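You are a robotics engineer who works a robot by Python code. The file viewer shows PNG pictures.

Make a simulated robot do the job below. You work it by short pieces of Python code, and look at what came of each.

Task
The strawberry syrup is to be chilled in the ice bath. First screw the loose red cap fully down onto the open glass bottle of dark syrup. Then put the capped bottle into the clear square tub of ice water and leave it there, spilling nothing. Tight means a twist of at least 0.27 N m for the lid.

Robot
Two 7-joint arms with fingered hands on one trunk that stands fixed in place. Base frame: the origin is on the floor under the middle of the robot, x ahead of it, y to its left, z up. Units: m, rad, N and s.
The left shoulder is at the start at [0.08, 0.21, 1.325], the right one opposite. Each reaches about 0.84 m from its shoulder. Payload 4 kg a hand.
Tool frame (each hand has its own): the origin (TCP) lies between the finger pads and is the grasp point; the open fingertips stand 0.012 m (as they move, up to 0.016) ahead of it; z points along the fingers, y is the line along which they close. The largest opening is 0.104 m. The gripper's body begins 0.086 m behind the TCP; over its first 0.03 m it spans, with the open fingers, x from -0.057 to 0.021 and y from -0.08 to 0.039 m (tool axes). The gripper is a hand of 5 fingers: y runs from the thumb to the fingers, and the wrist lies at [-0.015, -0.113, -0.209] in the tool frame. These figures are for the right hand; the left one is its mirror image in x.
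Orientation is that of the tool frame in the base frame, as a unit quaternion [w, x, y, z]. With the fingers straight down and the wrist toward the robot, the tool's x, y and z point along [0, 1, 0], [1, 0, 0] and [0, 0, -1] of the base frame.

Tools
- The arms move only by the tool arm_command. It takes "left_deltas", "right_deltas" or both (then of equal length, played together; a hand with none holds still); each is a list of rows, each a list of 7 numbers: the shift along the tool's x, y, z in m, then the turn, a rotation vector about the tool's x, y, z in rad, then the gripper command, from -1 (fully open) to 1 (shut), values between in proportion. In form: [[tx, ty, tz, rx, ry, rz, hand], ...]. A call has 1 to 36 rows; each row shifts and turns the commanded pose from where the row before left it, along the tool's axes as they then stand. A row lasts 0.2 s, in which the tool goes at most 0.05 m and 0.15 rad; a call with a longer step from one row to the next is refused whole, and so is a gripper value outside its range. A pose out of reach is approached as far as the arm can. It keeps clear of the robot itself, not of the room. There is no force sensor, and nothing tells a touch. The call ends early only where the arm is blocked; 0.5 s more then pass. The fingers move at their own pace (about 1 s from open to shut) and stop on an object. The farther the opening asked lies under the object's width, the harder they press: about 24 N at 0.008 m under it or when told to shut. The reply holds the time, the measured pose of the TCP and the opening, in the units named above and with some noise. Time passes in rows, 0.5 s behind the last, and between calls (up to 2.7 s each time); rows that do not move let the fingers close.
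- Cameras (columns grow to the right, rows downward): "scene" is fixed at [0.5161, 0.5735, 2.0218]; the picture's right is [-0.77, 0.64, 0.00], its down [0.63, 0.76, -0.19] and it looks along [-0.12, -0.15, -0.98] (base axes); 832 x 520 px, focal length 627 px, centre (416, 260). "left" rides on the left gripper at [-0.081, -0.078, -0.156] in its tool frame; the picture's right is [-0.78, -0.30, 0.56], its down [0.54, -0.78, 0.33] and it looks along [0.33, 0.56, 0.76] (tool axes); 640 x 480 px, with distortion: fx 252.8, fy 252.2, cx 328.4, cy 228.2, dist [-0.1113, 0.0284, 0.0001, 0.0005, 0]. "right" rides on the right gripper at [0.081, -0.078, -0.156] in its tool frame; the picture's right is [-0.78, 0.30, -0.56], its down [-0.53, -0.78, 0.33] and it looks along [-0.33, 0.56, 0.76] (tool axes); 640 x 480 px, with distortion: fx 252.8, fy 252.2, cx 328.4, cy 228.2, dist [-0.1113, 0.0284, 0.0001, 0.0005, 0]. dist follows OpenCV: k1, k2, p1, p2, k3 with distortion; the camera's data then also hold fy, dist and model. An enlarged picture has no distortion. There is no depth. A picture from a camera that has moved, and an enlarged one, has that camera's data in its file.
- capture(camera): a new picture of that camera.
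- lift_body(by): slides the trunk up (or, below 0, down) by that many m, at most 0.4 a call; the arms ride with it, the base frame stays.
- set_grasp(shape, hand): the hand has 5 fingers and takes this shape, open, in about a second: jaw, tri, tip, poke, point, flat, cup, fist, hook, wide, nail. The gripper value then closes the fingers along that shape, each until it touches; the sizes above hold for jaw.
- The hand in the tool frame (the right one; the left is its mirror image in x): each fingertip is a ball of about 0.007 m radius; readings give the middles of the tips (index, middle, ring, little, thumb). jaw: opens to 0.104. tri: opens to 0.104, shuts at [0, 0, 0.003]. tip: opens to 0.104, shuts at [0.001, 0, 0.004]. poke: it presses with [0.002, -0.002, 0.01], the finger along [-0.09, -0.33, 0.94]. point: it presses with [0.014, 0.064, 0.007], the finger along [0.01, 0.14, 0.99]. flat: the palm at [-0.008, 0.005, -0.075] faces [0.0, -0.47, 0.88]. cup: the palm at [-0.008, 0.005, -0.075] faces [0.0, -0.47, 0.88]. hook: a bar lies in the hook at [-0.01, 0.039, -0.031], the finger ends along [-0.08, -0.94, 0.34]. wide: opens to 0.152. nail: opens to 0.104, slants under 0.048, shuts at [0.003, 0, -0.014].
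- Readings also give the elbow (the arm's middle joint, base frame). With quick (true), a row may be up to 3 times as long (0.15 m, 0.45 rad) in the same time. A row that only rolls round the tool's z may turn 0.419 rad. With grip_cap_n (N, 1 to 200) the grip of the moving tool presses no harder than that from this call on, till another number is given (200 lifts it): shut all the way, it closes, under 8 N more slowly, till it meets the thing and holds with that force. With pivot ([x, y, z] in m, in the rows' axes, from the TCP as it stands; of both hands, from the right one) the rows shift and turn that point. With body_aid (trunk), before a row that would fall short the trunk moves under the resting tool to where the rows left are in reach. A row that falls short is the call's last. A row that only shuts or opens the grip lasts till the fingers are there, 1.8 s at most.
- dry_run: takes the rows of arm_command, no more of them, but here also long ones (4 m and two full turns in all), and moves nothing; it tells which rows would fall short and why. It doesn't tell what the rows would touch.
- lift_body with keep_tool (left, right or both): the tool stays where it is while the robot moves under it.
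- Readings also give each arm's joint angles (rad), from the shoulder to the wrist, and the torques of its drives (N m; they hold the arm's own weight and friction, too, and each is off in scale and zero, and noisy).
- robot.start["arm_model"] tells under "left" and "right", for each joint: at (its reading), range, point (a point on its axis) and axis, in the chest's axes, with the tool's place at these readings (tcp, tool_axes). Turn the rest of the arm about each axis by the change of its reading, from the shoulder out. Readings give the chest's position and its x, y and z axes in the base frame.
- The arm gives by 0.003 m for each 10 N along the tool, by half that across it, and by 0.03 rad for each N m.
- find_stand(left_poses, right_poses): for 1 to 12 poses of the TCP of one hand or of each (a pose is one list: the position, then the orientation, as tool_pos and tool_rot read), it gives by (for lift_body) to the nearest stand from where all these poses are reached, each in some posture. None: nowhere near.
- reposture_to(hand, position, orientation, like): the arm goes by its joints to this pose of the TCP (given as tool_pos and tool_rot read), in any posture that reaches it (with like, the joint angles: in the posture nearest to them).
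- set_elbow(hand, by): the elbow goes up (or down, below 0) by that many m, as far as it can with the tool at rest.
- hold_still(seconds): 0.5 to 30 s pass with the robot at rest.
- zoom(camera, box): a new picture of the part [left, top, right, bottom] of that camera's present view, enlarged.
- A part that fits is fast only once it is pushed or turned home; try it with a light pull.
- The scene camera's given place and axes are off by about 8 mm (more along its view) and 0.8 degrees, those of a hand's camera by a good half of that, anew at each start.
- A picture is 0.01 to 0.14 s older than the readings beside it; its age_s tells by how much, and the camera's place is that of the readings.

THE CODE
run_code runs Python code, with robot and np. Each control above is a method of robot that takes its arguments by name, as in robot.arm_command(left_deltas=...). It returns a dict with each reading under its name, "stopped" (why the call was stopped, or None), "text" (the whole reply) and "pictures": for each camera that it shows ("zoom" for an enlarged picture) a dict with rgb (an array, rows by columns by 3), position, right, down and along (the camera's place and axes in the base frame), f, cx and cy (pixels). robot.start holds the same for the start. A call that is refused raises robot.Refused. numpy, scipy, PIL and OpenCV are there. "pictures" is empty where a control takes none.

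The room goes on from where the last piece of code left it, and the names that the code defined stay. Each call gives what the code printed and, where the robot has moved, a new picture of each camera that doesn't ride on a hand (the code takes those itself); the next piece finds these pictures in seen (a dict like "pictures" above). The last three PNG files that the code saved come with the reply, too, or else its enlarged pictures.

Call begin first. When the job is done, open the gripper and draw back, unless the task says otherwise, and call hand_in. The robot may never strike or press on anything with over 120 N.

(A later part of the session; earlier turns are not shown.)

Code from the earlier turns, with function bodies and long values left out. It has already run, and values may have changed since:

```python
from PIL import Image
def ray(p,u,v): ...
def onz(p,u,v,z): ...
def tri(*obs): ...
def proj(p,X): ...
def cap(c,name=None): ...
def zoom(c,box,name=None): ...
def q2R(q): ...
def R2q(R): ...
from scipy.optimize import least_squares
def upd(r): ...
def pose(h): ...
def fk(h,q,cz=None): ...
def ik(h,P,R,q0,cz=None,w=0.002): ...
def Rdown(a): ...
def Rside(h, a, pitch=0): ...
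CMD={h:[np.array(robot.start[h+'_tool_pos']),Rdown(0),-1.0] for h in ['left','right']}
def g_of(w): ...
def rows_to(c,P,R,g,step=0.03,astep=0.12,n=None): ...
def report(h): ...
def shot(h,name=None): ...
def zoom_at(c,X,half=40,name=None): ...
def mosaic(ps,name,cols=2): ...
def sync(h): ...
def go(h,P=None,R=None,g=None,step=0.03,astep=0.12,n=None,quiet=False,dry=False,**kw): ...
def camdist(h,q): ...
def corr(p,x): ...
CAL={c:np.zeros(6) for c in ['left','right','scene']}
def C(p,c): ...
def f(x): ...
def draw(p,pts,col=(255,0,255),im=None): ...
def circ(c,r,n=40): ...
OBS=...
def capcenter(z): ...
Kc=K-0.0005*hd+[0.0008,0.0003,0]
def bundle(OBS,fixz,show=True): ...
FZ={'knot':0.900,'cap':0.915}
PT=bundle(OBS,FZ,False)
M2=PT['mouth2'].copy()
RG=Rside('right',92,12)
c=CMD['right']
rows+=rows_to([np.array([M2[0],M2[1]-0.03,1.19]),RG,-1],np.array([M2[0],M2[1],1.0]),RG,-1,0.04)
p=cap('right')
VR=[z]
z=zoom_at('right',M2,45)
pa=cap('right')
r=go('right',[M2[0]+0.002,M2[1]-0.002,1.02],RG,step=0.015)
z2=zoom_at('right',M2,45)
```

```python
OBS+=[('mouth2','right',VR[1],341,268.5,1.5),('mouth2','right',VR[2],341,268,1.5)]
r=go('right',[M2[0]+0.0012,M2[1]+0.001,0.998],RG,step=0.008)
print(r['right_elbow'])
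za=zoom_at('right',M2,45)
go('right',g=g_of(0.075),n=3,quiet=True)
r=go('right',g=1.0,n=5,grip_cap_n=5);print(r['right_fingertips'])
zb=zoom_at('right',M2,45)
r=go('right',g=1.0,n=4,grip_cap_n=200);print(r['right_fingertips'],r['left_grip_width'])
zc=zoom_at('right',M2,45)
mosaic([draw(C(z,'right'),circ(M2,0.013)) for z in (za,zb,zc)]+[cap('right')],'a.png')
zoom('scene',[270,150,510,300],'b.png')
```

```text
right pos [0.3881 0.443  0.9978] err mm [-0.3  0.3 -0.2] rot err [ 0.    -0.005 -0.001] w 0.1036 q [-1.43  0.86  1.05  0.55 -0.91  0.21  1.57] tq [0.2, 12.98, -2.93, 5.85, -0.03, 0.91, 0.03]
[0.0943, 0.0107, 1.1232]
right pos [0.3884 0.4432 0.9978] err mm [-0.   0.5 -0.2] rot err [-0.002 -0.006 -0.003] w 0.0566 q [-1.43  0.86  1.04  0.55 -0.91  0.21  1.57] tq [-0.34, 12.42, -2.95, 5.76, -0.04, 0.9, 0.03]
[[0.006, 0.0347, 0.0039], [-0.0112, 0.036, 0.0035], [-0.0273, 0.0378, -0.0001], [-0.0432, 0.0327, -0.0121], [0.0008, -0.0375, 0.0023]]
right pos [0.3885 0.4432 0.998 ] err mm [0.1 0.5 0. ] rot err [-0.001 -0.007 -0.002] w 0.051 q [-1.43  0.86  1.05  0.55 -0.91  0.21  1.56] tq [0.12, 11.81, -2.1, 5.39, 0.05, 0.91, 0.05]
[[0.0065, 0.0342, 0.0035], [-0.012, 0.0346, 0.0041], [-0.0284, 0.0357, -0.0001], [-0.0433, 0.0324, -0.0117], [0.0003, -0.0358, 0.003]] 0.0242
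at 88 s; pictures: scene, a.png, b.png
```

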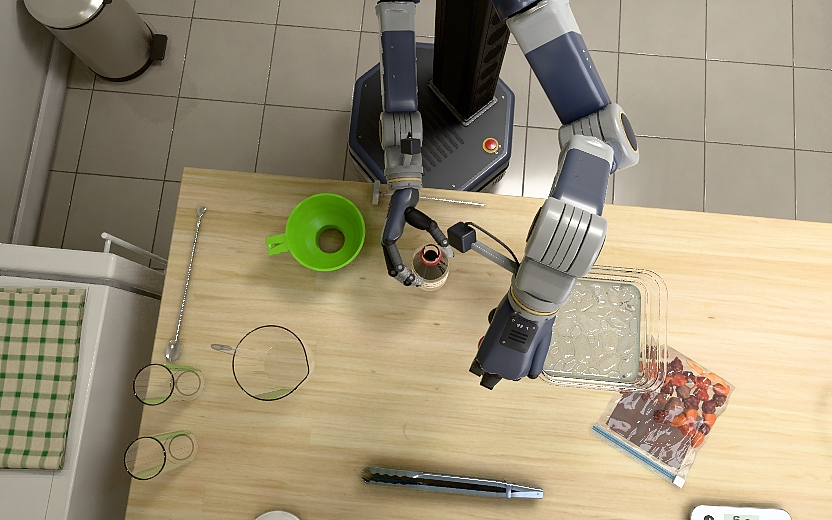

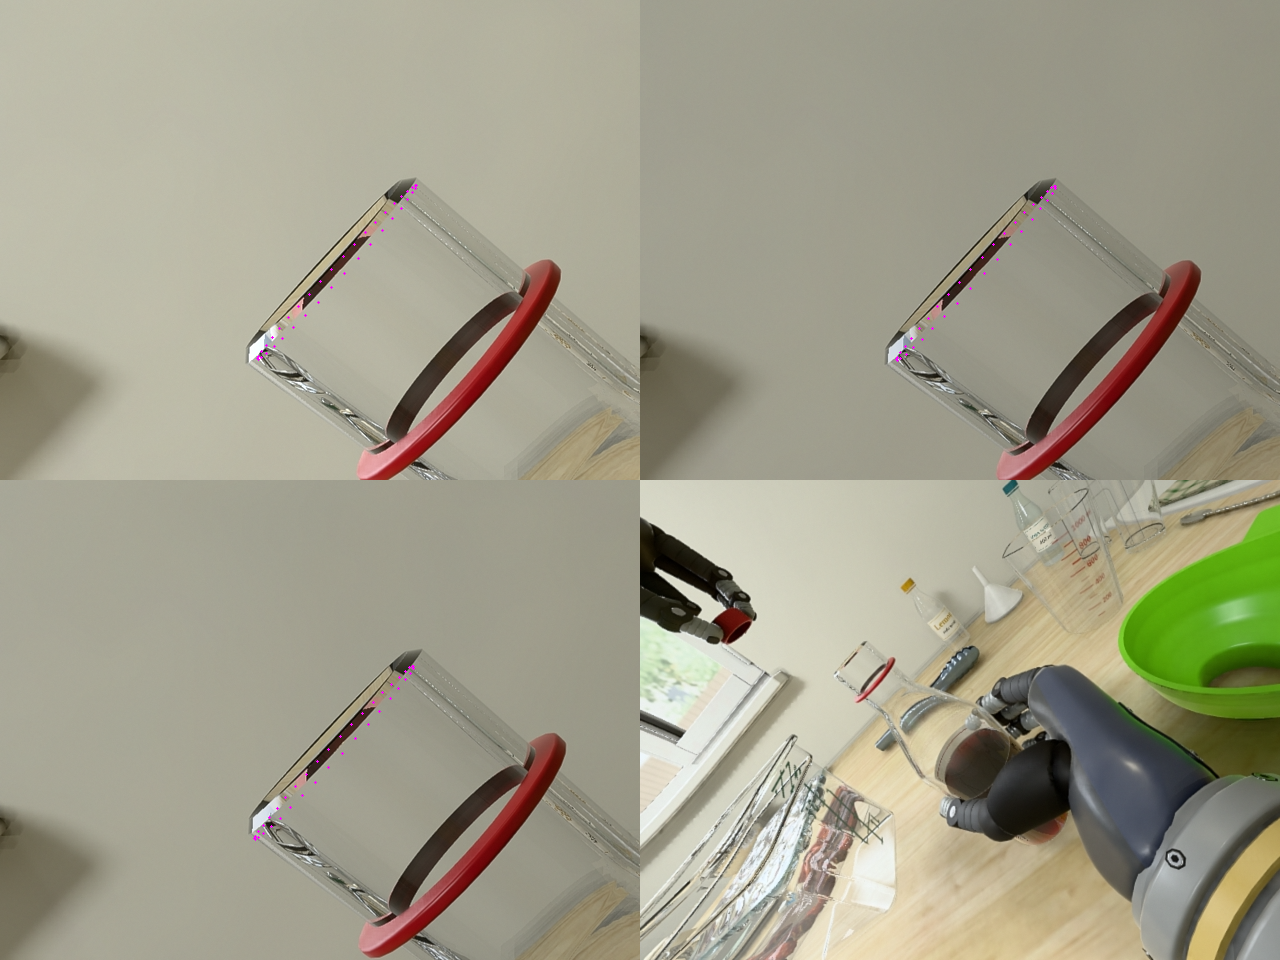

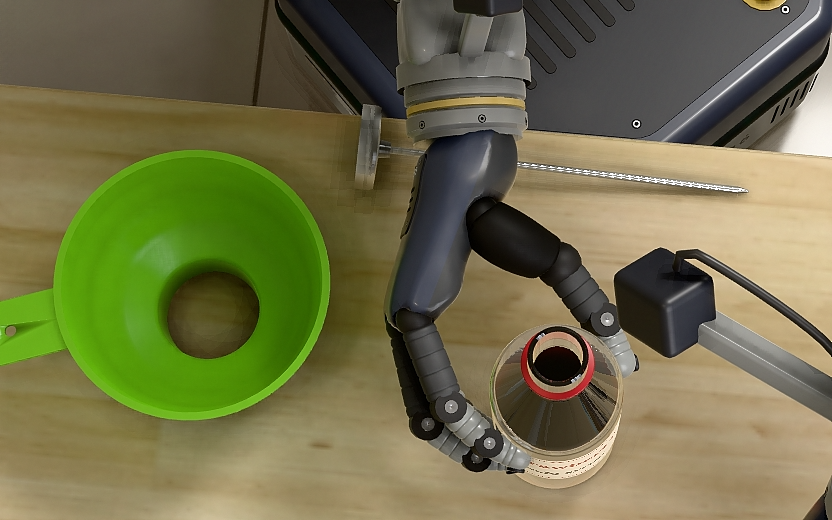

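```python
OBS+=[('mouth2','right',za,331,269,2)]
PT=bundle(OBS,FZ,False);M2=PT['mouth2'].copy()
M3=M2+[0.001,-0.0005,0]
go('left',[M3[0],M3[1],1.19],Rdown(60),step=0.025)
r=go('left',[M3[0],M3[1],1.14],step=0.015)
print(r['left_elbow'],camdist('left',np.array(r['left_joint angles'])),r["left joints allow a turn about the tool's z of"],r['left_fingertips']);report('right')
zl=zoom_at('left',M3+[0,0,0.02],50);zr=zoom_at('right',M3+[0,0,0.012],60)
mosaic([draw(C(zl,'left'),circ(M3,0.013)),draw(C(zr,'right'),circ(M3,0.013))],'a.png')
Image.fromarray(zl['rgb']).resize((1280,960),Image.LANCZOS).save('b.png');Image.fromarray(zr['rgb']).resize((1280,960),Image.LANCZOS).save('c.png')
```

```text
left [-0.0014 -0.0021 -0.0021 -0.0003  0.0005  0.0021]
right [-0.0032 -0.0035  0.0052 -0.0009  0.0028  0.0002]
scene [-0.002   0.0011 -0.01   -0.0068 -0.0075  0.0016]
{'cap': array([0.2683, 0.4678, 0.9146]), 'corner': array([ 0.6134, -0.0152,  0.8986]), 'knot': array([0.3031, 0.5096, 0.9001]), 'mouth': array([0.5521, 0.6574, 1.1021]), 'mouth2': array([0.3872, 0.4416, 1.1021]), 'spoon': array([0.6326, 0.0742, 0.9038]), 'tip': array([0.2235, 0.4059, 0.8983]), 'ycap': array([0.8052, 0.7514, 1.0955])}
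left pos [0.3885 0.443  1.1903] err mm [0.3 1.9 0.3] rot err [0.001 0.004 0.004] w 0.0242 q [ 1.41  1.32 -1.07  2.02  0.82 -2.02  1.23] tq [0.34, 7.24, 5.69, -0.51, -0.63, 0.44, -0.07]
left pos [0.3867 0.4415 1.1399] err mm [-1.5  0.4 -0.1] rot err [-0.003  0.003  0.002] w 0.0242 q [ 1.52  1.36 -1.33  2.06  0.82 -1.8   1.37] tq [-0.02, 7.36, 6.09, 0.2, -0.81, 0.1, 0.0]
[0.0782, 0.5033, 1.2575] 0.11532737022876306 [3.491, -1.047] [[-0.0095, 0.019, 0.0039], [0.0077, 0.019, 0.004], [0.0248, -0.0049, -0.0651], [0.0371, -0.0051, -0.0708], [-0.0001, -0.0203, 0.0029]]
right pos [0.3883 0.4432 0.9981] err mm [-0.1  0.5  0.1] rot err [ 0.    -0.005 -0.001] w 0.0507 q [-1.42  0.86  1.05  0.55 -0.91  0.21  1.56] tq [-0.06, 11.62, -2.25, 5.56, 0.04, 0.8, -0.01]
at 91 s; pictures: scene, a.png, b.png, c.png
```

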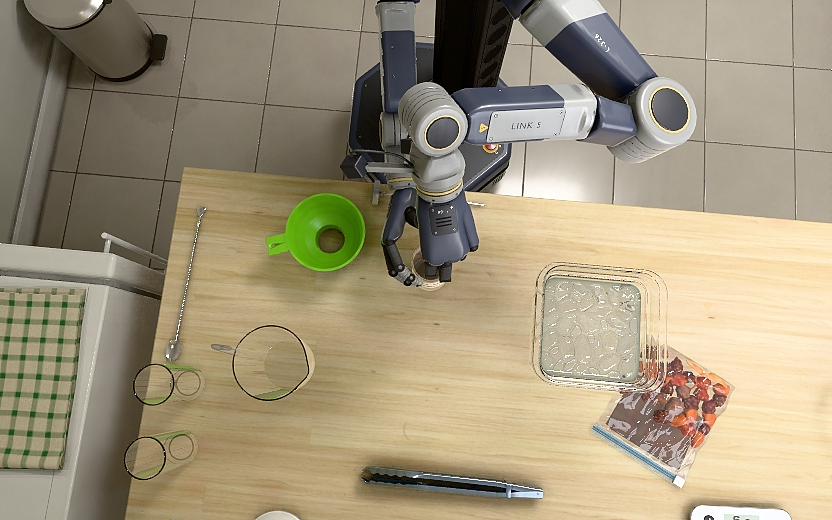

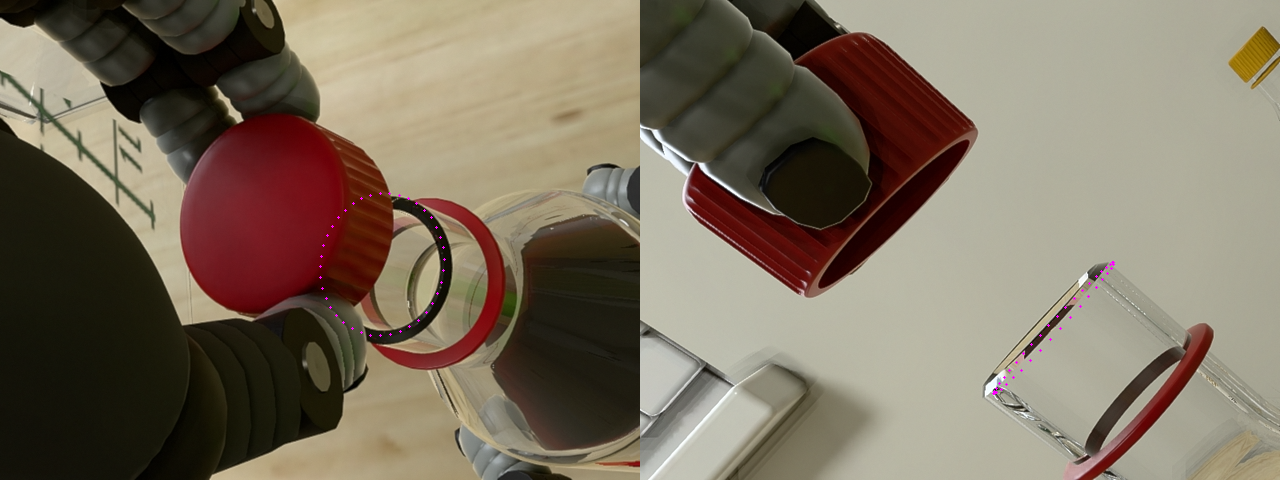

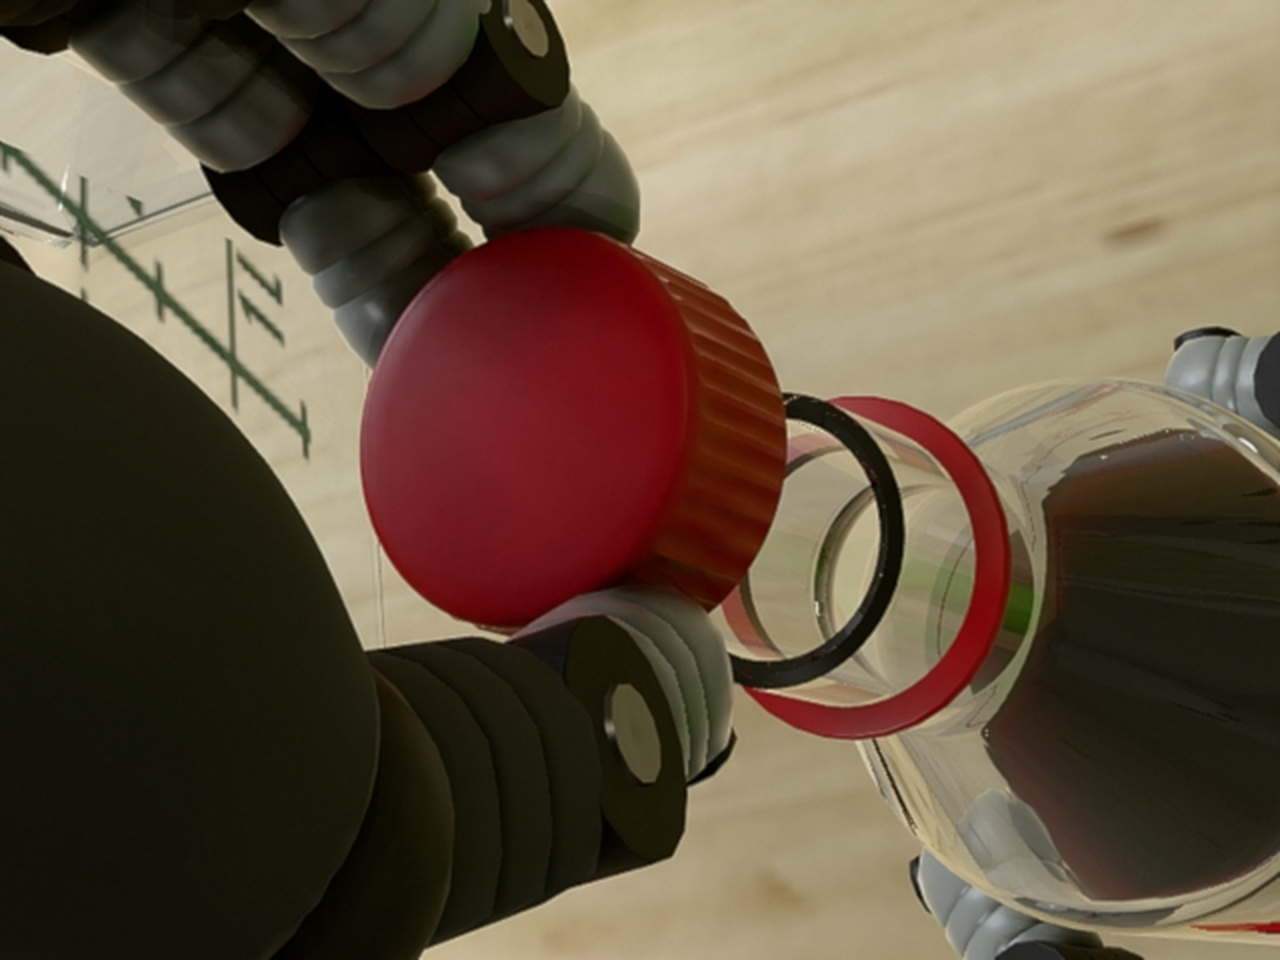

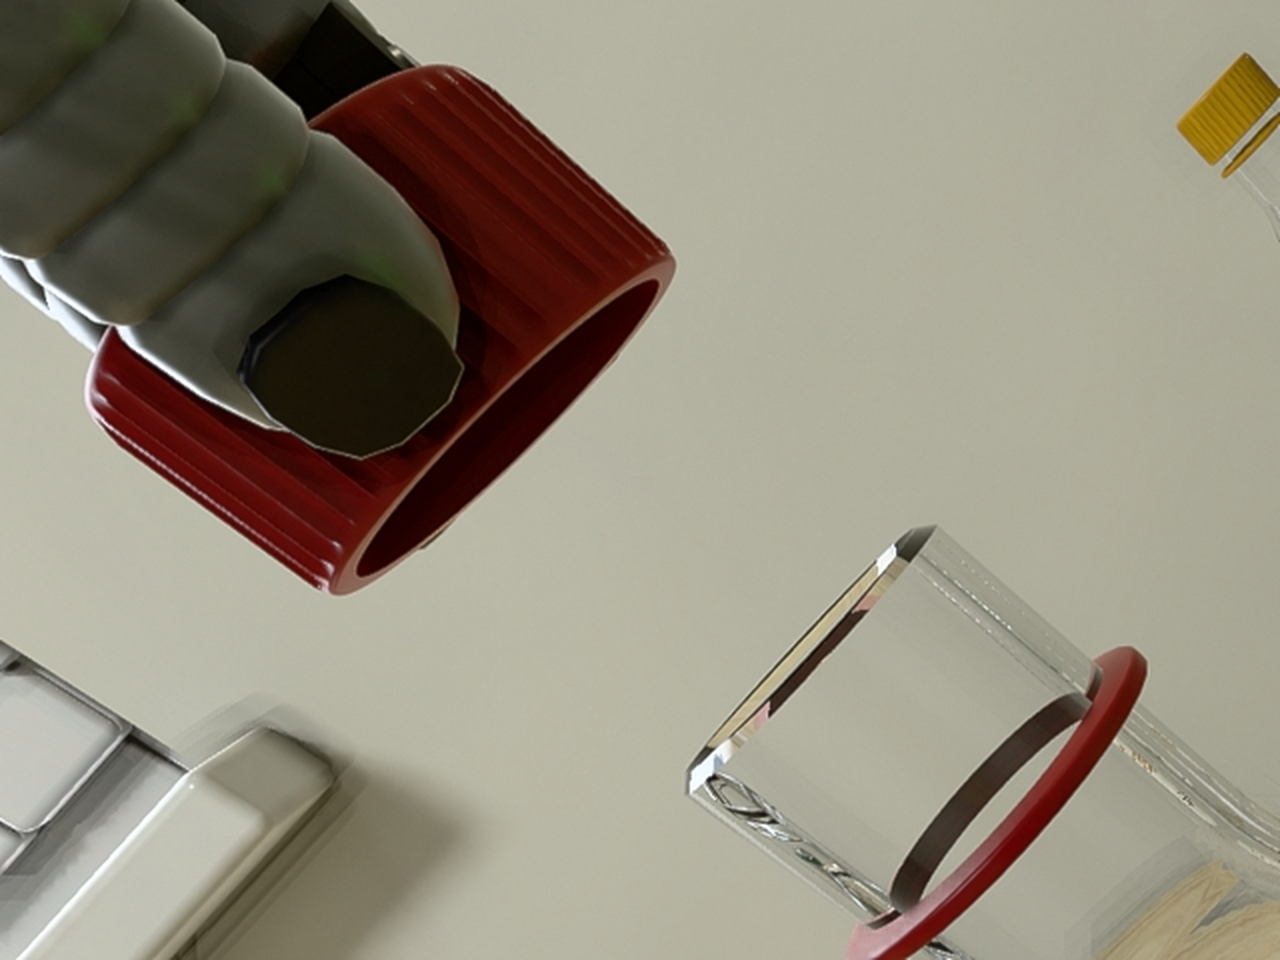

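```python
def circ3(c,n,r,k=360):
    n=np.array(n,float);n/=np.linalg.norm(n);a=np.cross(n,[0,1,0]);a/=np.linalg.norm(a);b=np.cross(n,a)
    t=np.linspace(0,2*np.pi,k,endpoint=False)[:,None];return np.array(c)+r*(np.cos(t)*a+np.sin(t)*b)
def cdist(p,c,n,r,pts):
    uv=proj(p,circ3(c,n,r,720));out=[]
    for q in pts:
        i=np.argmin(np.linalg.norm(uv-q,axis=1));t=uv[(i+1)%720]-uv[i-1];t/=np.linalg.norm(t);d=q-uv[i];out.append(t[0]*d[1]-t[1]*d[0])
    return out
h2=lambda L:(np.array(L,float)+0.5)/2-0.5
pl,pr=C(zl,'left'),C(zr,'right')
capT_l=h2([(361,450),(375,365),(420,295),(480,243),(550,228),(375,545),(430,603)])
capB_l=h2([(786,440),(778,380),(750,325),(778,510),(745,580),(715,608)])
mou_l=h2([(795,393),(850,415),(890,470),(904,540),(890,610),(850,660),(800,683),(760,688),(735,680)])
ring_l=h2([(860,396),(930,415),(990,480),(1009,550),(990,640),(930,715),(860,740),(800,733),(750,695)])
capB_r=h2([(676,262),(335,595),(520,370),(430,453),(600,300),(560,425),(620,352),(440,530),(380,580)])
capT_r=h2([(440,65),(86,395),(380,80),(320,118),(100,345)])
def fcap(x):
    n=np.array([x[3],x[4],1]);n/=np.linalg.norm(n);b=x[:3];t=b+n*x[6]
    return np.r_[cdist(pl,t,n,x[5]-0.0003,capT_l),cdist(pl,b,n,x[5],capB_l),cdist(pr,b,n,x[5],capB_r),cdist(pr,t,n,x[5]-0.0003,capT_r)]
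s=least_squares(fcap,[0.3867,0.4415,1.1265,0,0,0.016,0.015],x_scale=[.001]*3+[.05]*2+[.001]*2,diff_step=None,loss='soft_l1');print('cap',s.x,np.round(s.fun,1));XC=s.x
def fm(x):
    n=[0,0,1]
    return np.r_[cdist(pl,x[:3],n,x[3],mou_l),cdist(pl,x[:3]-[0,0,x[5]],n,x[4],ring_l),proj(pr,x[:3])-h2([(811,659)])[0]]
s=least_squares(fm,[*M3,0.0132,0.016,0.0165],x_scale=0.001);print('mouth',s.x,np.round(s.fun,1));XM=s.x
print('tcp',pose('left')[0],'cap-mouth',XC[:3]-XM[:3])
ims=[]
for p in (pl,pr):
    n=np.array([XC[3],XC[4],1])
    ims.append(draw(p,np.r_[circ3(XC[:3],n,XC[5],50),circ3(XC[:3]+n*XC[6],n,XC[5],50),circ3(XM[:3],[0,0,1],XM[3],50),circ3(XM[:3]-[0,0,XM[5]],[0,0,1],XM[4],50)],(0,255,0)))
mosaic(ims,'a.png')
```

```text
cap [ 0.3889  0.4435  1.1258  0.0449 -0.0037  0.0165  0.0155] [-3.4 -1.6 -2.2  0.6  0.2 -0.3 -1.7 -0.5  0.9  2.  -0.   0.4 -1.7  3.2 -2.7  0.6 -0.4 -1.   0.5  4.5  0.3 -3.   3.5 -3.2 -0.9 -0.2 -0.4]
mouth [0.3876 0.4401 1.1024 0.0138 0.0166 0.0179] [-1.5  0.6  1.   2.1  3.7  2.2 -1.  -2.  -4.4 -0.3  0.1  0.5  0.6 -1.1 -0.3  0.   1.1 -0.7  6.4 -3.7]
tcp [0.3867 0.4415 1.1399] cap-mouth [0.0013 0.0034 0.0234]
at 91 s; pictures: a.png
```

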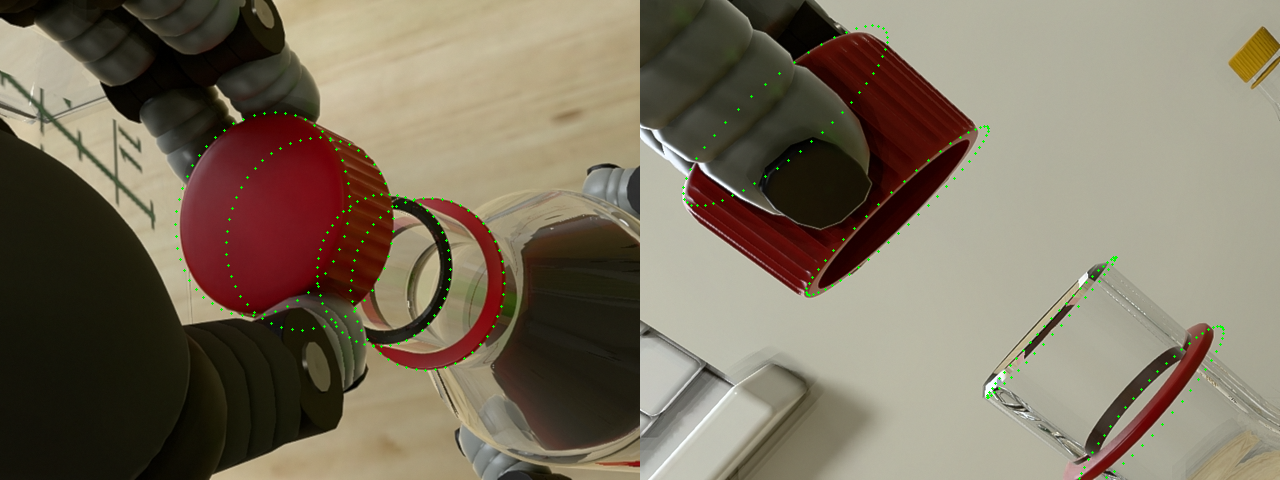

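```python
def near(p,c,n,r,pts):
    uv=proj(p,circ3(c,n,r,1440));out=[]
    for q in pts:
        d=np.linalg.norm(uv-q,axis=1);i=np.argmin(d);t=uv[(i+1)%1440]-uv[i-1];t/=np.linalg.norm(t);e=q-uv[i]
        out.append(np.sign(t[0]*e[1]-t[1]*e[0])*d[i])
    return out
def ends(p,c,n,r,dirv):
    uv=proj(p,circ3(c,n,r,720));s=uv@dirv;return uv[np.argmax(s)],uv[np.argmin(s)]
dv=np.array([0.70,-0.71])
def fj(x):
    p2=corr(pr,np.r_[x[13:16],x[16:19]])
    n=np.array([x[3],x[4],1]);n/=np.linalg.norm(n);b=x[:3];t=b+n*x[6];m=x[7:10];up=[0,0,1]
    e1=ends(p2,b,n,x[5],dv);e2=ends(p2,m,up,x[10],dv);e3=ends(p2,t,n,x[5]-0.0003,dv);e4=ends(p2,m-[0,0,x[12]],up,x[11],dv)
    return np.r_[cdist(pl,t,n,x[5]-0.0003,capT_l),cdist(pl,b,n,x[5],capB_l),cdist(pl,m,up,x[10],mou_l),cdist(pl,m-[0,0,x[12]],up,x[11],ring_l),
      cdist(p2,b,n,x[5],capB_r[2:]),e1[0]-h2([(674,256)])[0],e1[1]-h2([(333,594)])[0],e2[0]-h2([(935,526)])[0],e2[1]-h2([(687,792)])[0],
      0.5*(e3[0]-h2([(450,64)])[0]),0.5*(e3[1]-h2([(86,405)])[0]),0.5*(e4[0]-h2([(1140,648)])[0]),
      x[13:16]/0.002,x[16:19]/0.005,(m[2]-1.1021)/0.0005]
x0=np.r_[XC,XM,np.zeros(6)]
s=least_squares(fj,x0,x_scale=np.r_[[.001]*3,.05,.05,[.001]*11,[.005]*3],loss='soft_l1');x=s.x
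print(x[:7],x[7:13],x[13:],np.round(s.fun,1));print('cap-mouth',x[:3]-x[7:10],'cap-tcp',x[:3]-pose('left')[0])
p2=corr(pr,x[13:]);ims=[]
for p in (pl,p2):
    n=np.array([x[3],x[4],1])
    ims.append(draw(p,np.r_[circ3(x[:3],n,x[5],50),circ3(x[:3]+n*x[6],n,x[5],50),circ3(x[7:10],[0,0,1],x[10],50),circ3(x[7:10]-[0,0,x[12]],[0,0,1],x[11],50)],(0,255,0)))
mosaic(ims,'a.png');XJ=x.copy()
```

```text
[0.3894 0.4433 1.1255 0.0163 0.0088 0.0162 0.0161] [0.3879 0.4394 1.1021 0.0133 0.0165 0.0163] [ 0.0018 -0.0005 -0.0007  0.0015  0.0015 -0.0038] [-1.5 -0.3 -1.7  0.6  0.5  2.   0.5 -1.1 -0.1  0.7 -0.2  0.7 -1.   1.2  1.1 -0.4 -0.1  1.6  1.1 -0.5  0.1 -1.3 -0.4 -0.3 -0.1  0.1 -1.4 -0.2  0.5  1.8  0.1
  1.7 -0.8  1.1 -2.1  0.1  0.7 -1.   0.4  1.4  0.8  0.5  0.5 -0.8  0.   0.8  0.6  0.3 -0.5  0.4 -0.9 -0.2  0.9 -0.2 -0.4  0.3  0.3 -0.8  0. ]
cap-mouth [0.0015 0.0039 0.0234] cap-tcp [ 0.0027  0.0018 -0.0144]
at 91 s; pictures: a.png
```

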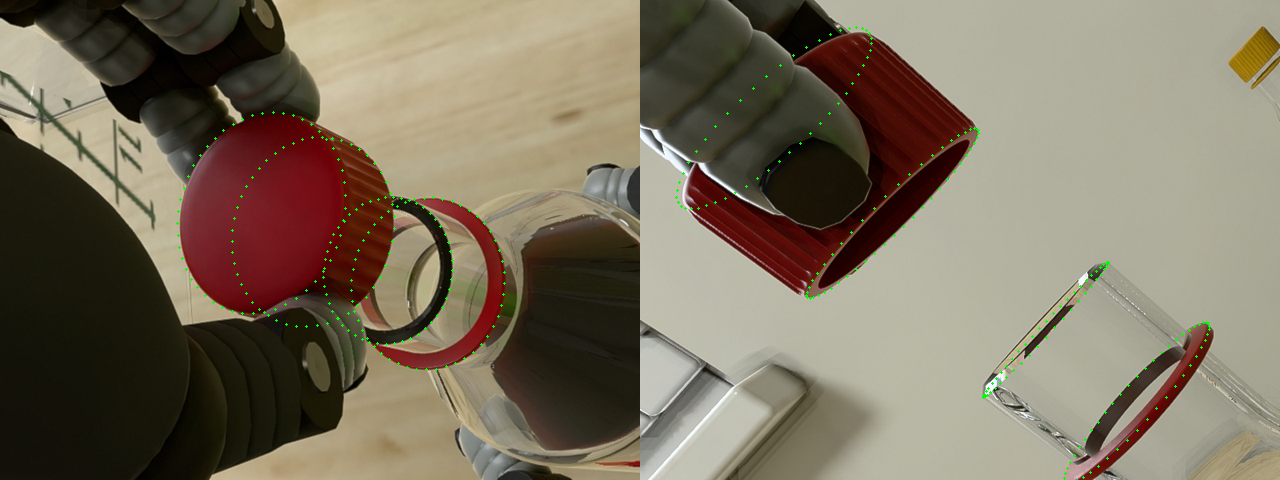

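```python
def servo(h,P,R=None,tol=0.0005,it=4,**kw):
    P=np.array(P,float)
    for k in range(it):
        e=P-pose(h)[0]
        if k and np.abs(e).max()<tol: break
        go(h,CMD[h][0]+e*(1 if k==0 else 0.7),R,quiet=True,n=max(2,int(np.ceil(np.linalg.norm(e)/0.005))),**kw)
    report(h)
servo('left',[0.3855,0.4382,1.1198])
zl=zoom_at('left',M3+[0,0,0.005],50);zr=zoom_at('right',M3+[0,0,0.002],55)
def model_ims(zl,zr,b,m=XJ[7:10]):
    ims=[]
    for p in (C(zl,'left'),corr(C(zr,'right'),XJ[13:])):
        n=np.array([XJ[3],XJ[4],1])
        ims.append(draw(p,np.r_[circ3(b,n,XJ[5],50),circ3(b+n*XJ[6],n,XJ[5],50),circ3(m,[0,0,1],XJ[10],50),circ3(m-[0,0,XJ[12]],[0,0,1],XJ[11],50)],(0,255,0)))
    return ims
off=np.array([0.0027,0.0018,-0.0144])
mosaic(model_ims(zl,zr,pose('left')[0]+off),'a.png')
Image.fromarray(zl['rgb']).resize((1280,960),Image.LANCZOS).save('b.png');Image.fromarray(zr['rgb']).resize((1280,960),Image.LANCZOS).save('c.png')
```

```text
left pos [0.3855 0.4378 1.1211] err mm [ 0.1  0.  -0.7] rot err [-0.003  0.003  0.002] w 0.024 q [ 1.53  1.33 -1.4   2.08  0.78 -1.77  1.39] tq [0.25, 7.3, 5.7, 0.36, -0.7, 0.02, -0.03]
at 94 s; pictures: scene, a.png, b.png, c.png
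```

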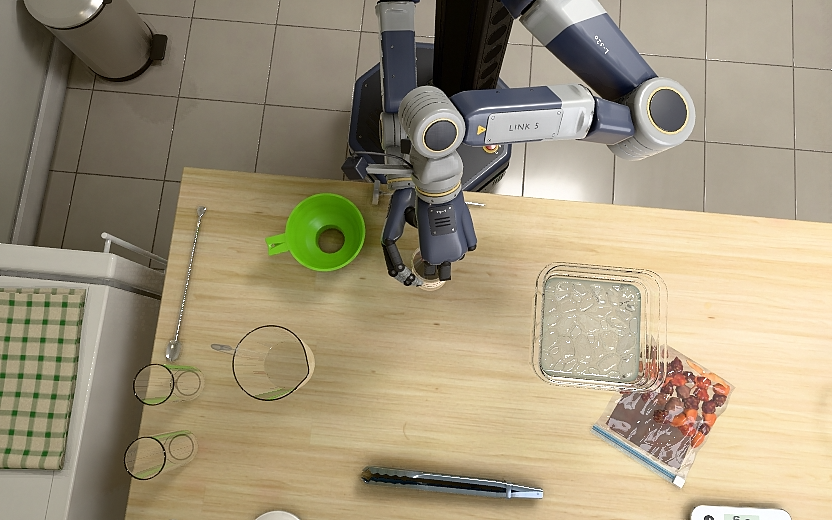

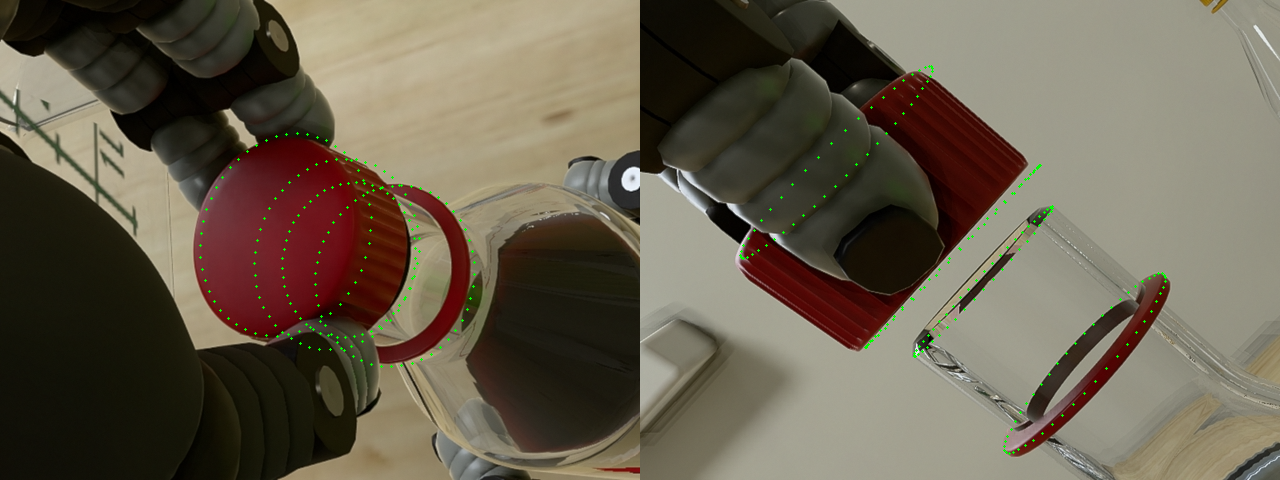

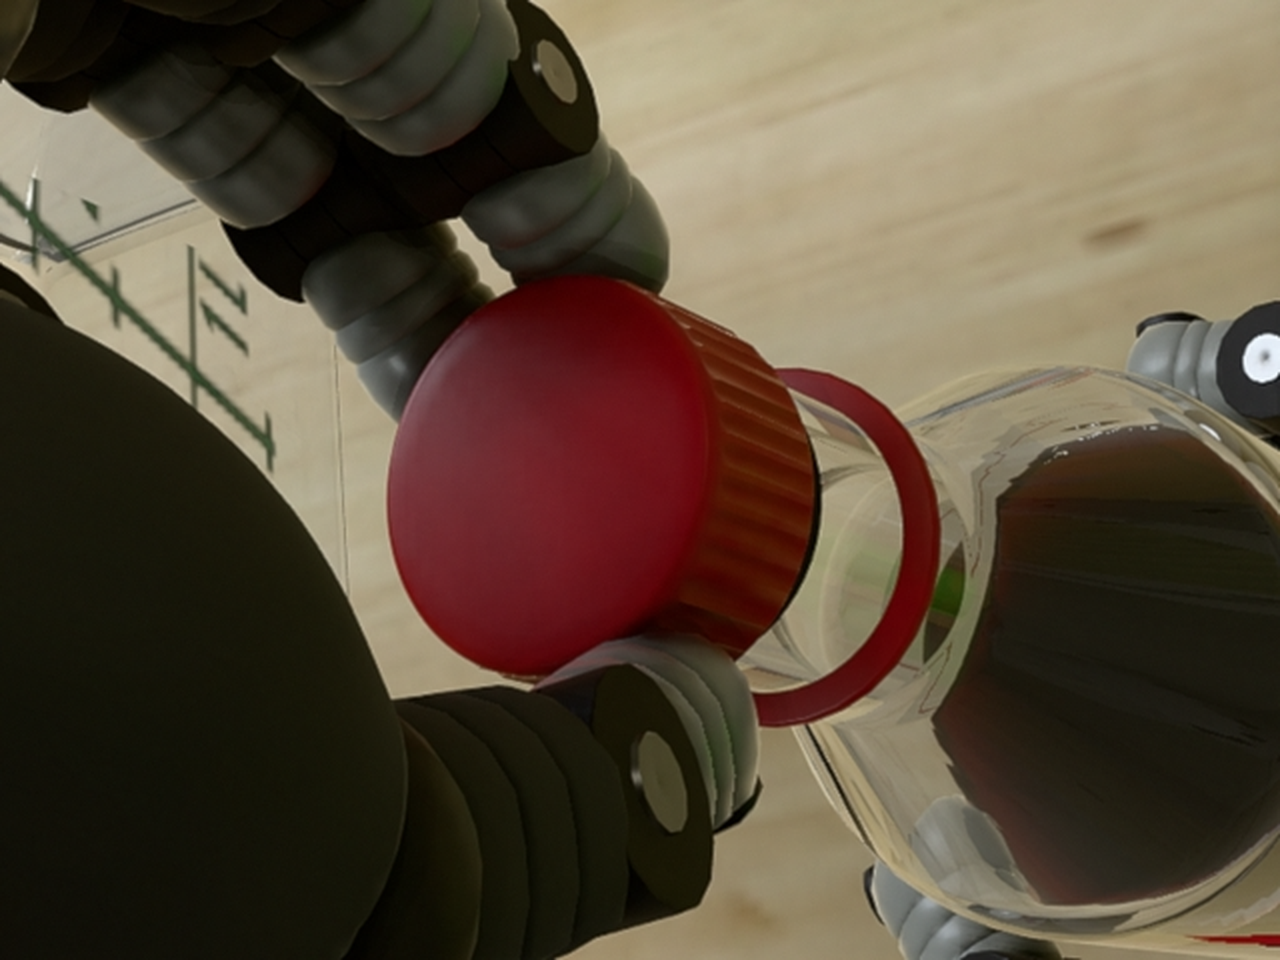

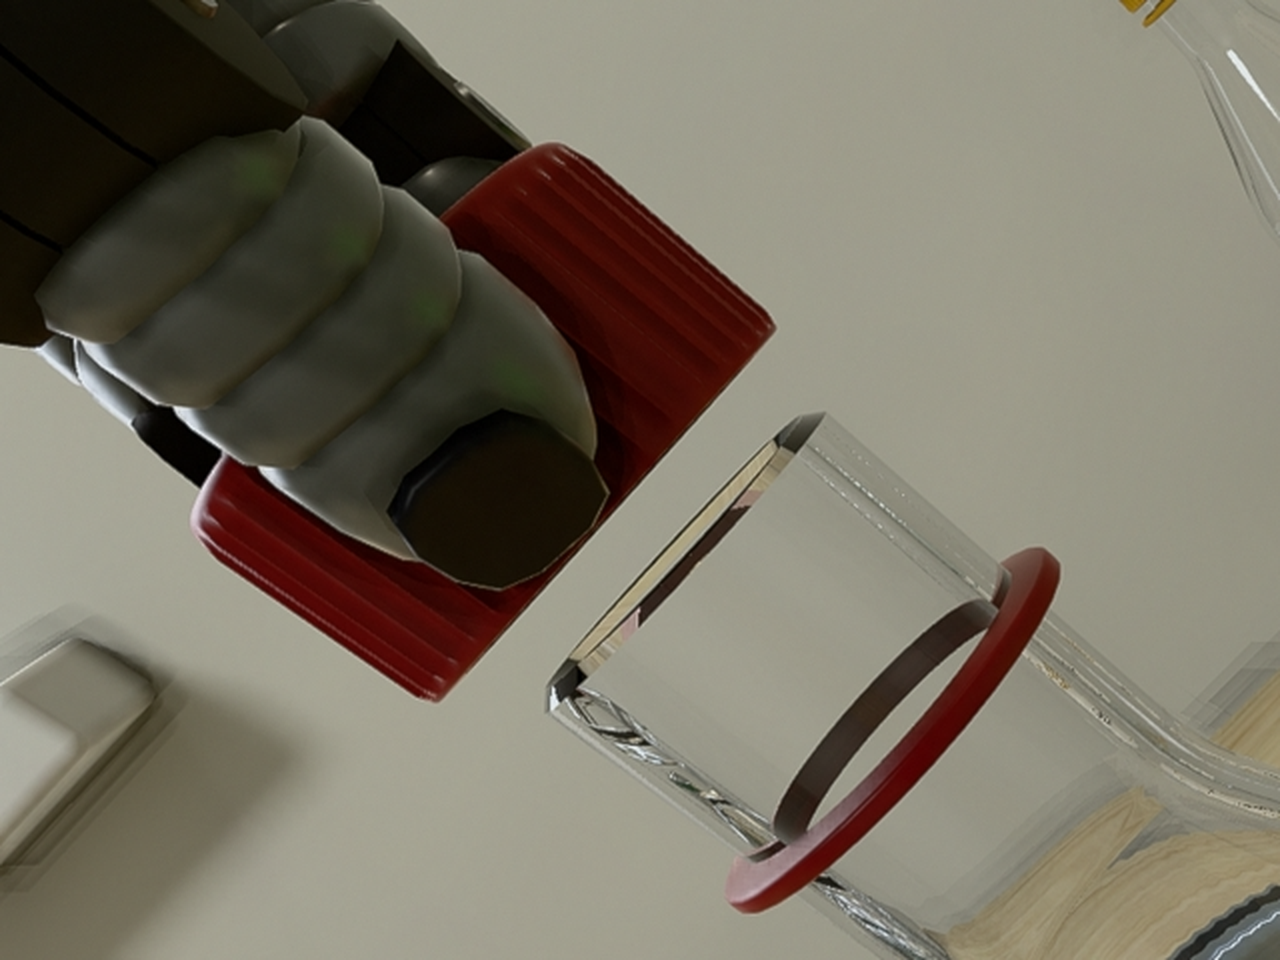

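```python
def fitrel(zl,zr,capT_l,capB_l,ring_l,cb,ct,mo,rg):
    pl,pr=C(zl,'left'),C(zr,'right')
    capT_l,capB_l,ring_l=h2(capT_l),h2(capB_l),h2(ring_l)
    def fj(x):
        p2=corr(pr,x[13:19])
        n=np.array([x[3],x[4],1]);n/=np.linalg.norm(n);b=x[:3];t=b+n*x[6];m=x[7:10];up=[0,0,1]
        e1=ends(p2,b,n,x[5],dv);e3=ends(p2,t,n,x[5]-0.0003,dv);e4=ends(p2,m-[0,0,x[12]],up,x[11],dv)
        res=[cdist(pl,t,n,x[5]-0.0003,capT_l),cdist(pl,b,n,x[5],capB_l),cdist(pl,m-[0,0,x[12]],up,x[11],ring_l),
          np.ravel(e1-h2(cb)),0.5*np.ravel(e3-h2(ct)),0.5*np.ravel(e4-h2(rg)),
          (x[13:16]-XJ[13:16])/0.001,(x[16:19]-XJ[16:19])/0.003,[(m[2]-1.1021)/0.0005],(x[[5,6,10,11,12]]-XJ[[5,6,10,11,12]])/0.0002,x[3:5]/0.02]
        if mo is not None: res.append(np.ravel(ends(p2,m,up,x[10],dv)-h2(mo)))
        return np.concatenate(res)
    x0=XJ.copy();x0[:3]=pose('left')[0]+off
    s=least_squares(fj,x0,x_scale=np.r_[[.001]*3,.05,.05,[.001]*11,[.005]*3],loss='soft_l1');x=s.x
    print(x[:7],x[7:13],x[13:],np.round(s.fun,1));print('cap-mouth',x[:3]-x[7:10],'cap-tcp',x[:3]-pose('left')[0]);return x
x=fitrel(zl,zr,[(388,495),(402,412),(450,335),(510,290),(580,276),(402,585),(455,648)],[(813,490),(805,425),(778,372),(805,555),(772,625),(740,657)],[(800,368),(860,385),(915,440),(940,520),(925,610),(870,690),(820,717),(770,727)],[(775,326),(436,701)],[(562,140),(190,528)],[(824,412),(547,709)],[(1052,548),(735,910)])
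```

```text
[ 0.3873  0.4409  1.1073 -0.0096  0.0116  0.0162  0.0156] [0.3878 0.4405 1.102  0.0133 0.0164 0.0165] [ 0.0011 -0.0002  0.0001  0.0011  0.0012 -0.0041] [-0.8  0.1 -0.4 -0.2  0.2  0.9 -0.3 -0.8  0.1  0.3 -0.   0.6 -0.5 -0.5 -0.1  0.1  0.3 -0.5  0.1 -0.7  0.2  0.7  0.  -0.1  0.  -1.7  0.4  0.2 -0.6 -0.7  0.4
 -0.5 -1.7 -0.6  0.3  0.8 -0.1 -0.1 -0.1 -0.2 -0.2 -2.  -0.3 -0.2  0.9 -0.5  0.6 -0.1 -0.2  0.4  0.5]
cap-mouth [-0.0006  0.0004  0.0053] cap-tcp [ 0.0018  0.0031 -0.0138]
at 94 s; pictures: none, as the robot has not moved
```

```python
pR=cap('right');u,v=proj(C(pR,'right'),M3+[0,0,-0.004]);boxR=[round(u-72),round(v-54),round(u+72),round(v+54)];print(boxR)
ims=[]
go('left',CMD['left'][0]+[0.0005,-0.0003,-0.003],n=3)
for dz in [0.003,0.002,0.002,0.002]:
    go('left',CMD['left'][0]-[0,0,dz],n=3);ims.append(zoom('right',boxR))
report('right')
mosaic(ims,'a.png')
```

```text
[146, 130, 290, 238]
left pos [0.3852 0.4387 1.1172] err mm [-0.7  1.2 -1.6] rot err [-0.003  0.003  0.002] w 0.024 q [ 1.54  1.32 -1.41  2.08  0.76 -1.77  1.4 ] tq [0.49, 6.78, 5.57, -0.19, -0.78, 0.22, -0.09]
left pos [0.3867 0.4388 1.1152] err mm [ 0.8  1.3 -0.6] rot err [-0.003  0.003  0.002] w 0.0236 q [ 1.54  1.32 -1.41  2.08  0.76 -1.76  1.4 ] tq [1.06, 6.85, 5.68, 0.28, -0.8, 0.24, 0.0]
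left pos [0.3851 0.4379 1.1132] err mm [-0.8  0.4 -0.6] rot err [-0.003  0.003  0.002] w 0.0233 q [ 1.54  1.31 -1.42  2.08  0.75 -1.76  1.4 ] tq [1.04, 7.04, 5.93, 0.52, -0.79, 0.21, -0.02]
left pos [0.3862 0.4383 1.111 ] err mm [ 0.3  0.8 -0.8] rot err [-0.003  0.003  0.002] w 0.023 q [ 1.54  1.31 -1.43  2.08  0.74 -1.75  1.4 ] tq [0.97, 6.83, 5.75, -0.16, -0.77, 0.22, -0.03]
left pos [0.3851 0.4386 1.1086] err mm [-0.8  1.1 -1.2] rot err [-0.003  0.003  0.002] w 0.023 q [ 1.54  1.3  -1.44  2.08  0.74 -1.75  1.4 ] tq [0.93, 6.89, 5.94, 0.32, -0.82, 0.22, 0.0]
right pos [0.3883 0.4431 0.9979] err mm [-0.1  0.4 -0.1] rot err [-0.001 -0.007 -0.002] w 0.0506 q [-1.42  0.86  1.05  0.55 -0.91  0.21  1.56] tq [0.04, 12.46, -2.73, 6.38, 0.03, 0.99, 0.06]
at 98 s; pictures: scene, a.png
```

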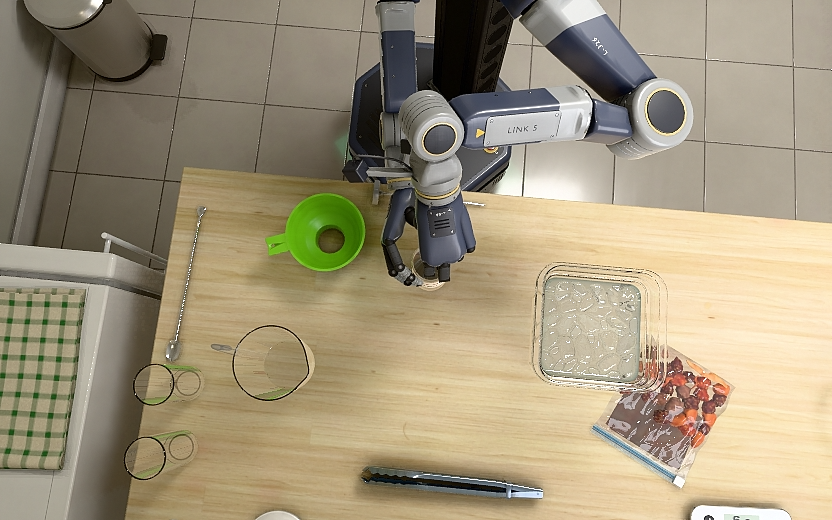

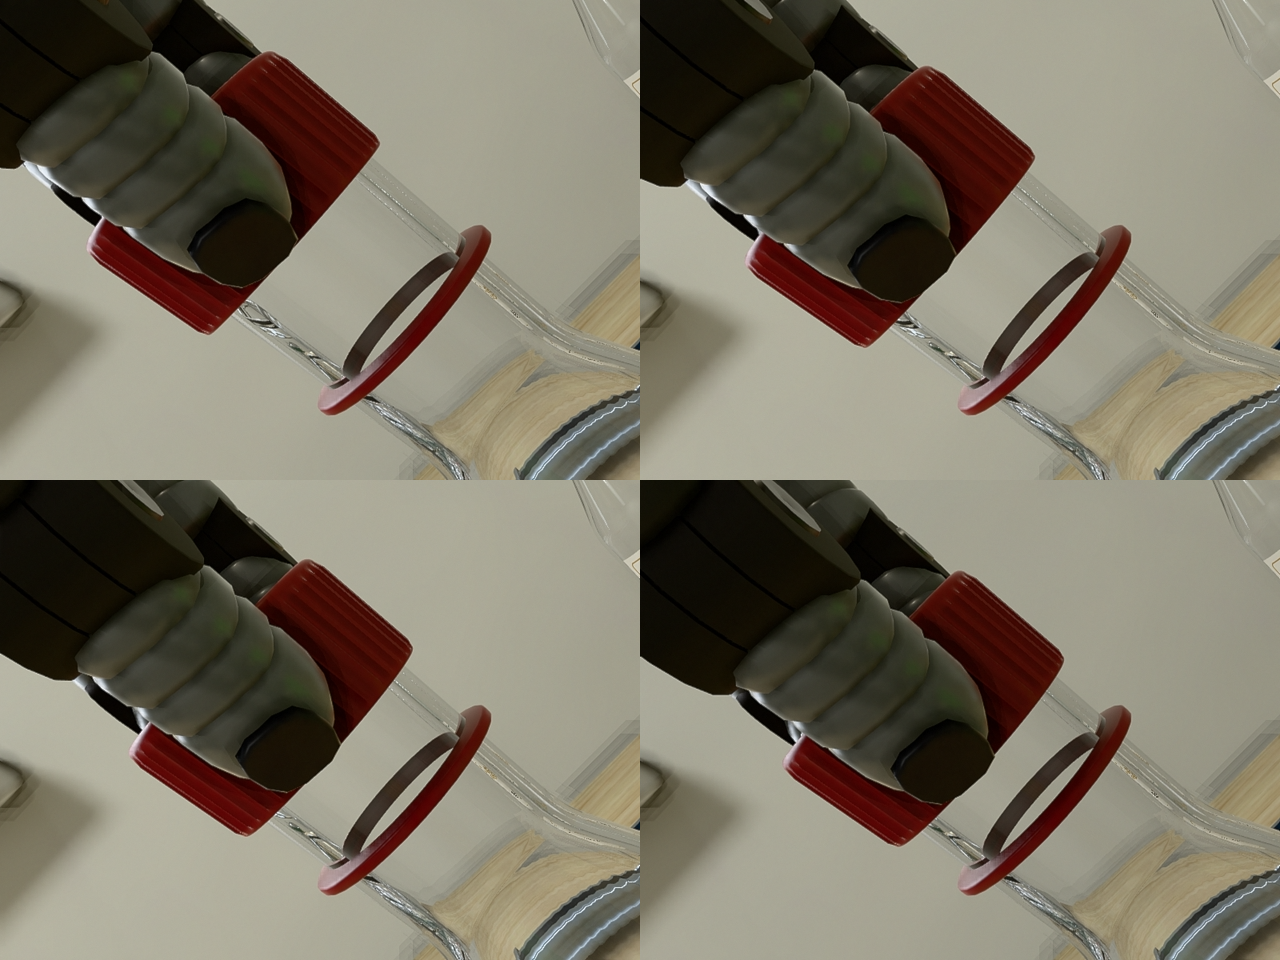

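```python
ims=[]
for k in range(5):
    go('left',CMD['left'][0]-[0,0,0.0015],n=3);ims.append(zoom('right',boxR))
    if pose('left')[0][2]-CMD['left'][0][2]>0.0009: break
report('right')
mosaic(ims[-4:],'a.png')
```

```text
left pos [0.3859 0.4384 1.1081] err mm [ 0.   0.9 -0.2] rot err [-0.003  0.003  0.002] w 0.023 q [ 1.54  1.3  -1.44  2.08  0.73 -1.75  1.4 ] tq [1.27, 6.53, 5.64, 0.38, -0.83, 0.27, 0.0]
left pos [0.3864 0.4389 1.1061] err mm [ 0.5  1.4 -0.7] rot err [-0.001  0.002  0.002] w 0.0229 q [ 1.55  1.3  -1.44  2.08  0.73 -1.74  1.4 ] tq [1.2, 6.87, 5.58, 0.16, -0.58, -0.21, -0.11]
left pos [0.3864 0.4382 1.1051] err mm [ 0.5  0.7 -0.2] rot err [ 0.002 -0.001  0.002] w 0.0235 q [ 1.54  1.3  -1.45  2.08  0.72 -1.74  1.4 ] tq [-0.07, 6.36, 4.56, 0.23, -0.21, -0.02, -0.01]
left pos [0.386  0.4366 1.1058] err mm [ 0.1 -0.9  2. ] rot err [ 0.002 -0.001  0.002] w 0.025 q [ 1.54  1.29 -1.45  2.08  0.72 -1.74  1.4 ] tq [0.38, 5.49, 4.09, -0.26, -0.17, 0.05, -0.06]
right pos [0.3882 0.4431 0.9979] err mm [-0.2  0.4 -0.1] rot err [-0.001 -0.007 -0.002] w 0.0506 q [-1.42  0.86  1.05  0.54 -0.91  0.22  1.56] tq [-0.45, 12.33, -2.64, 6.68, 0.09, 1.02, 0.11]
at 102 s; pictures: scene, a.png
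```

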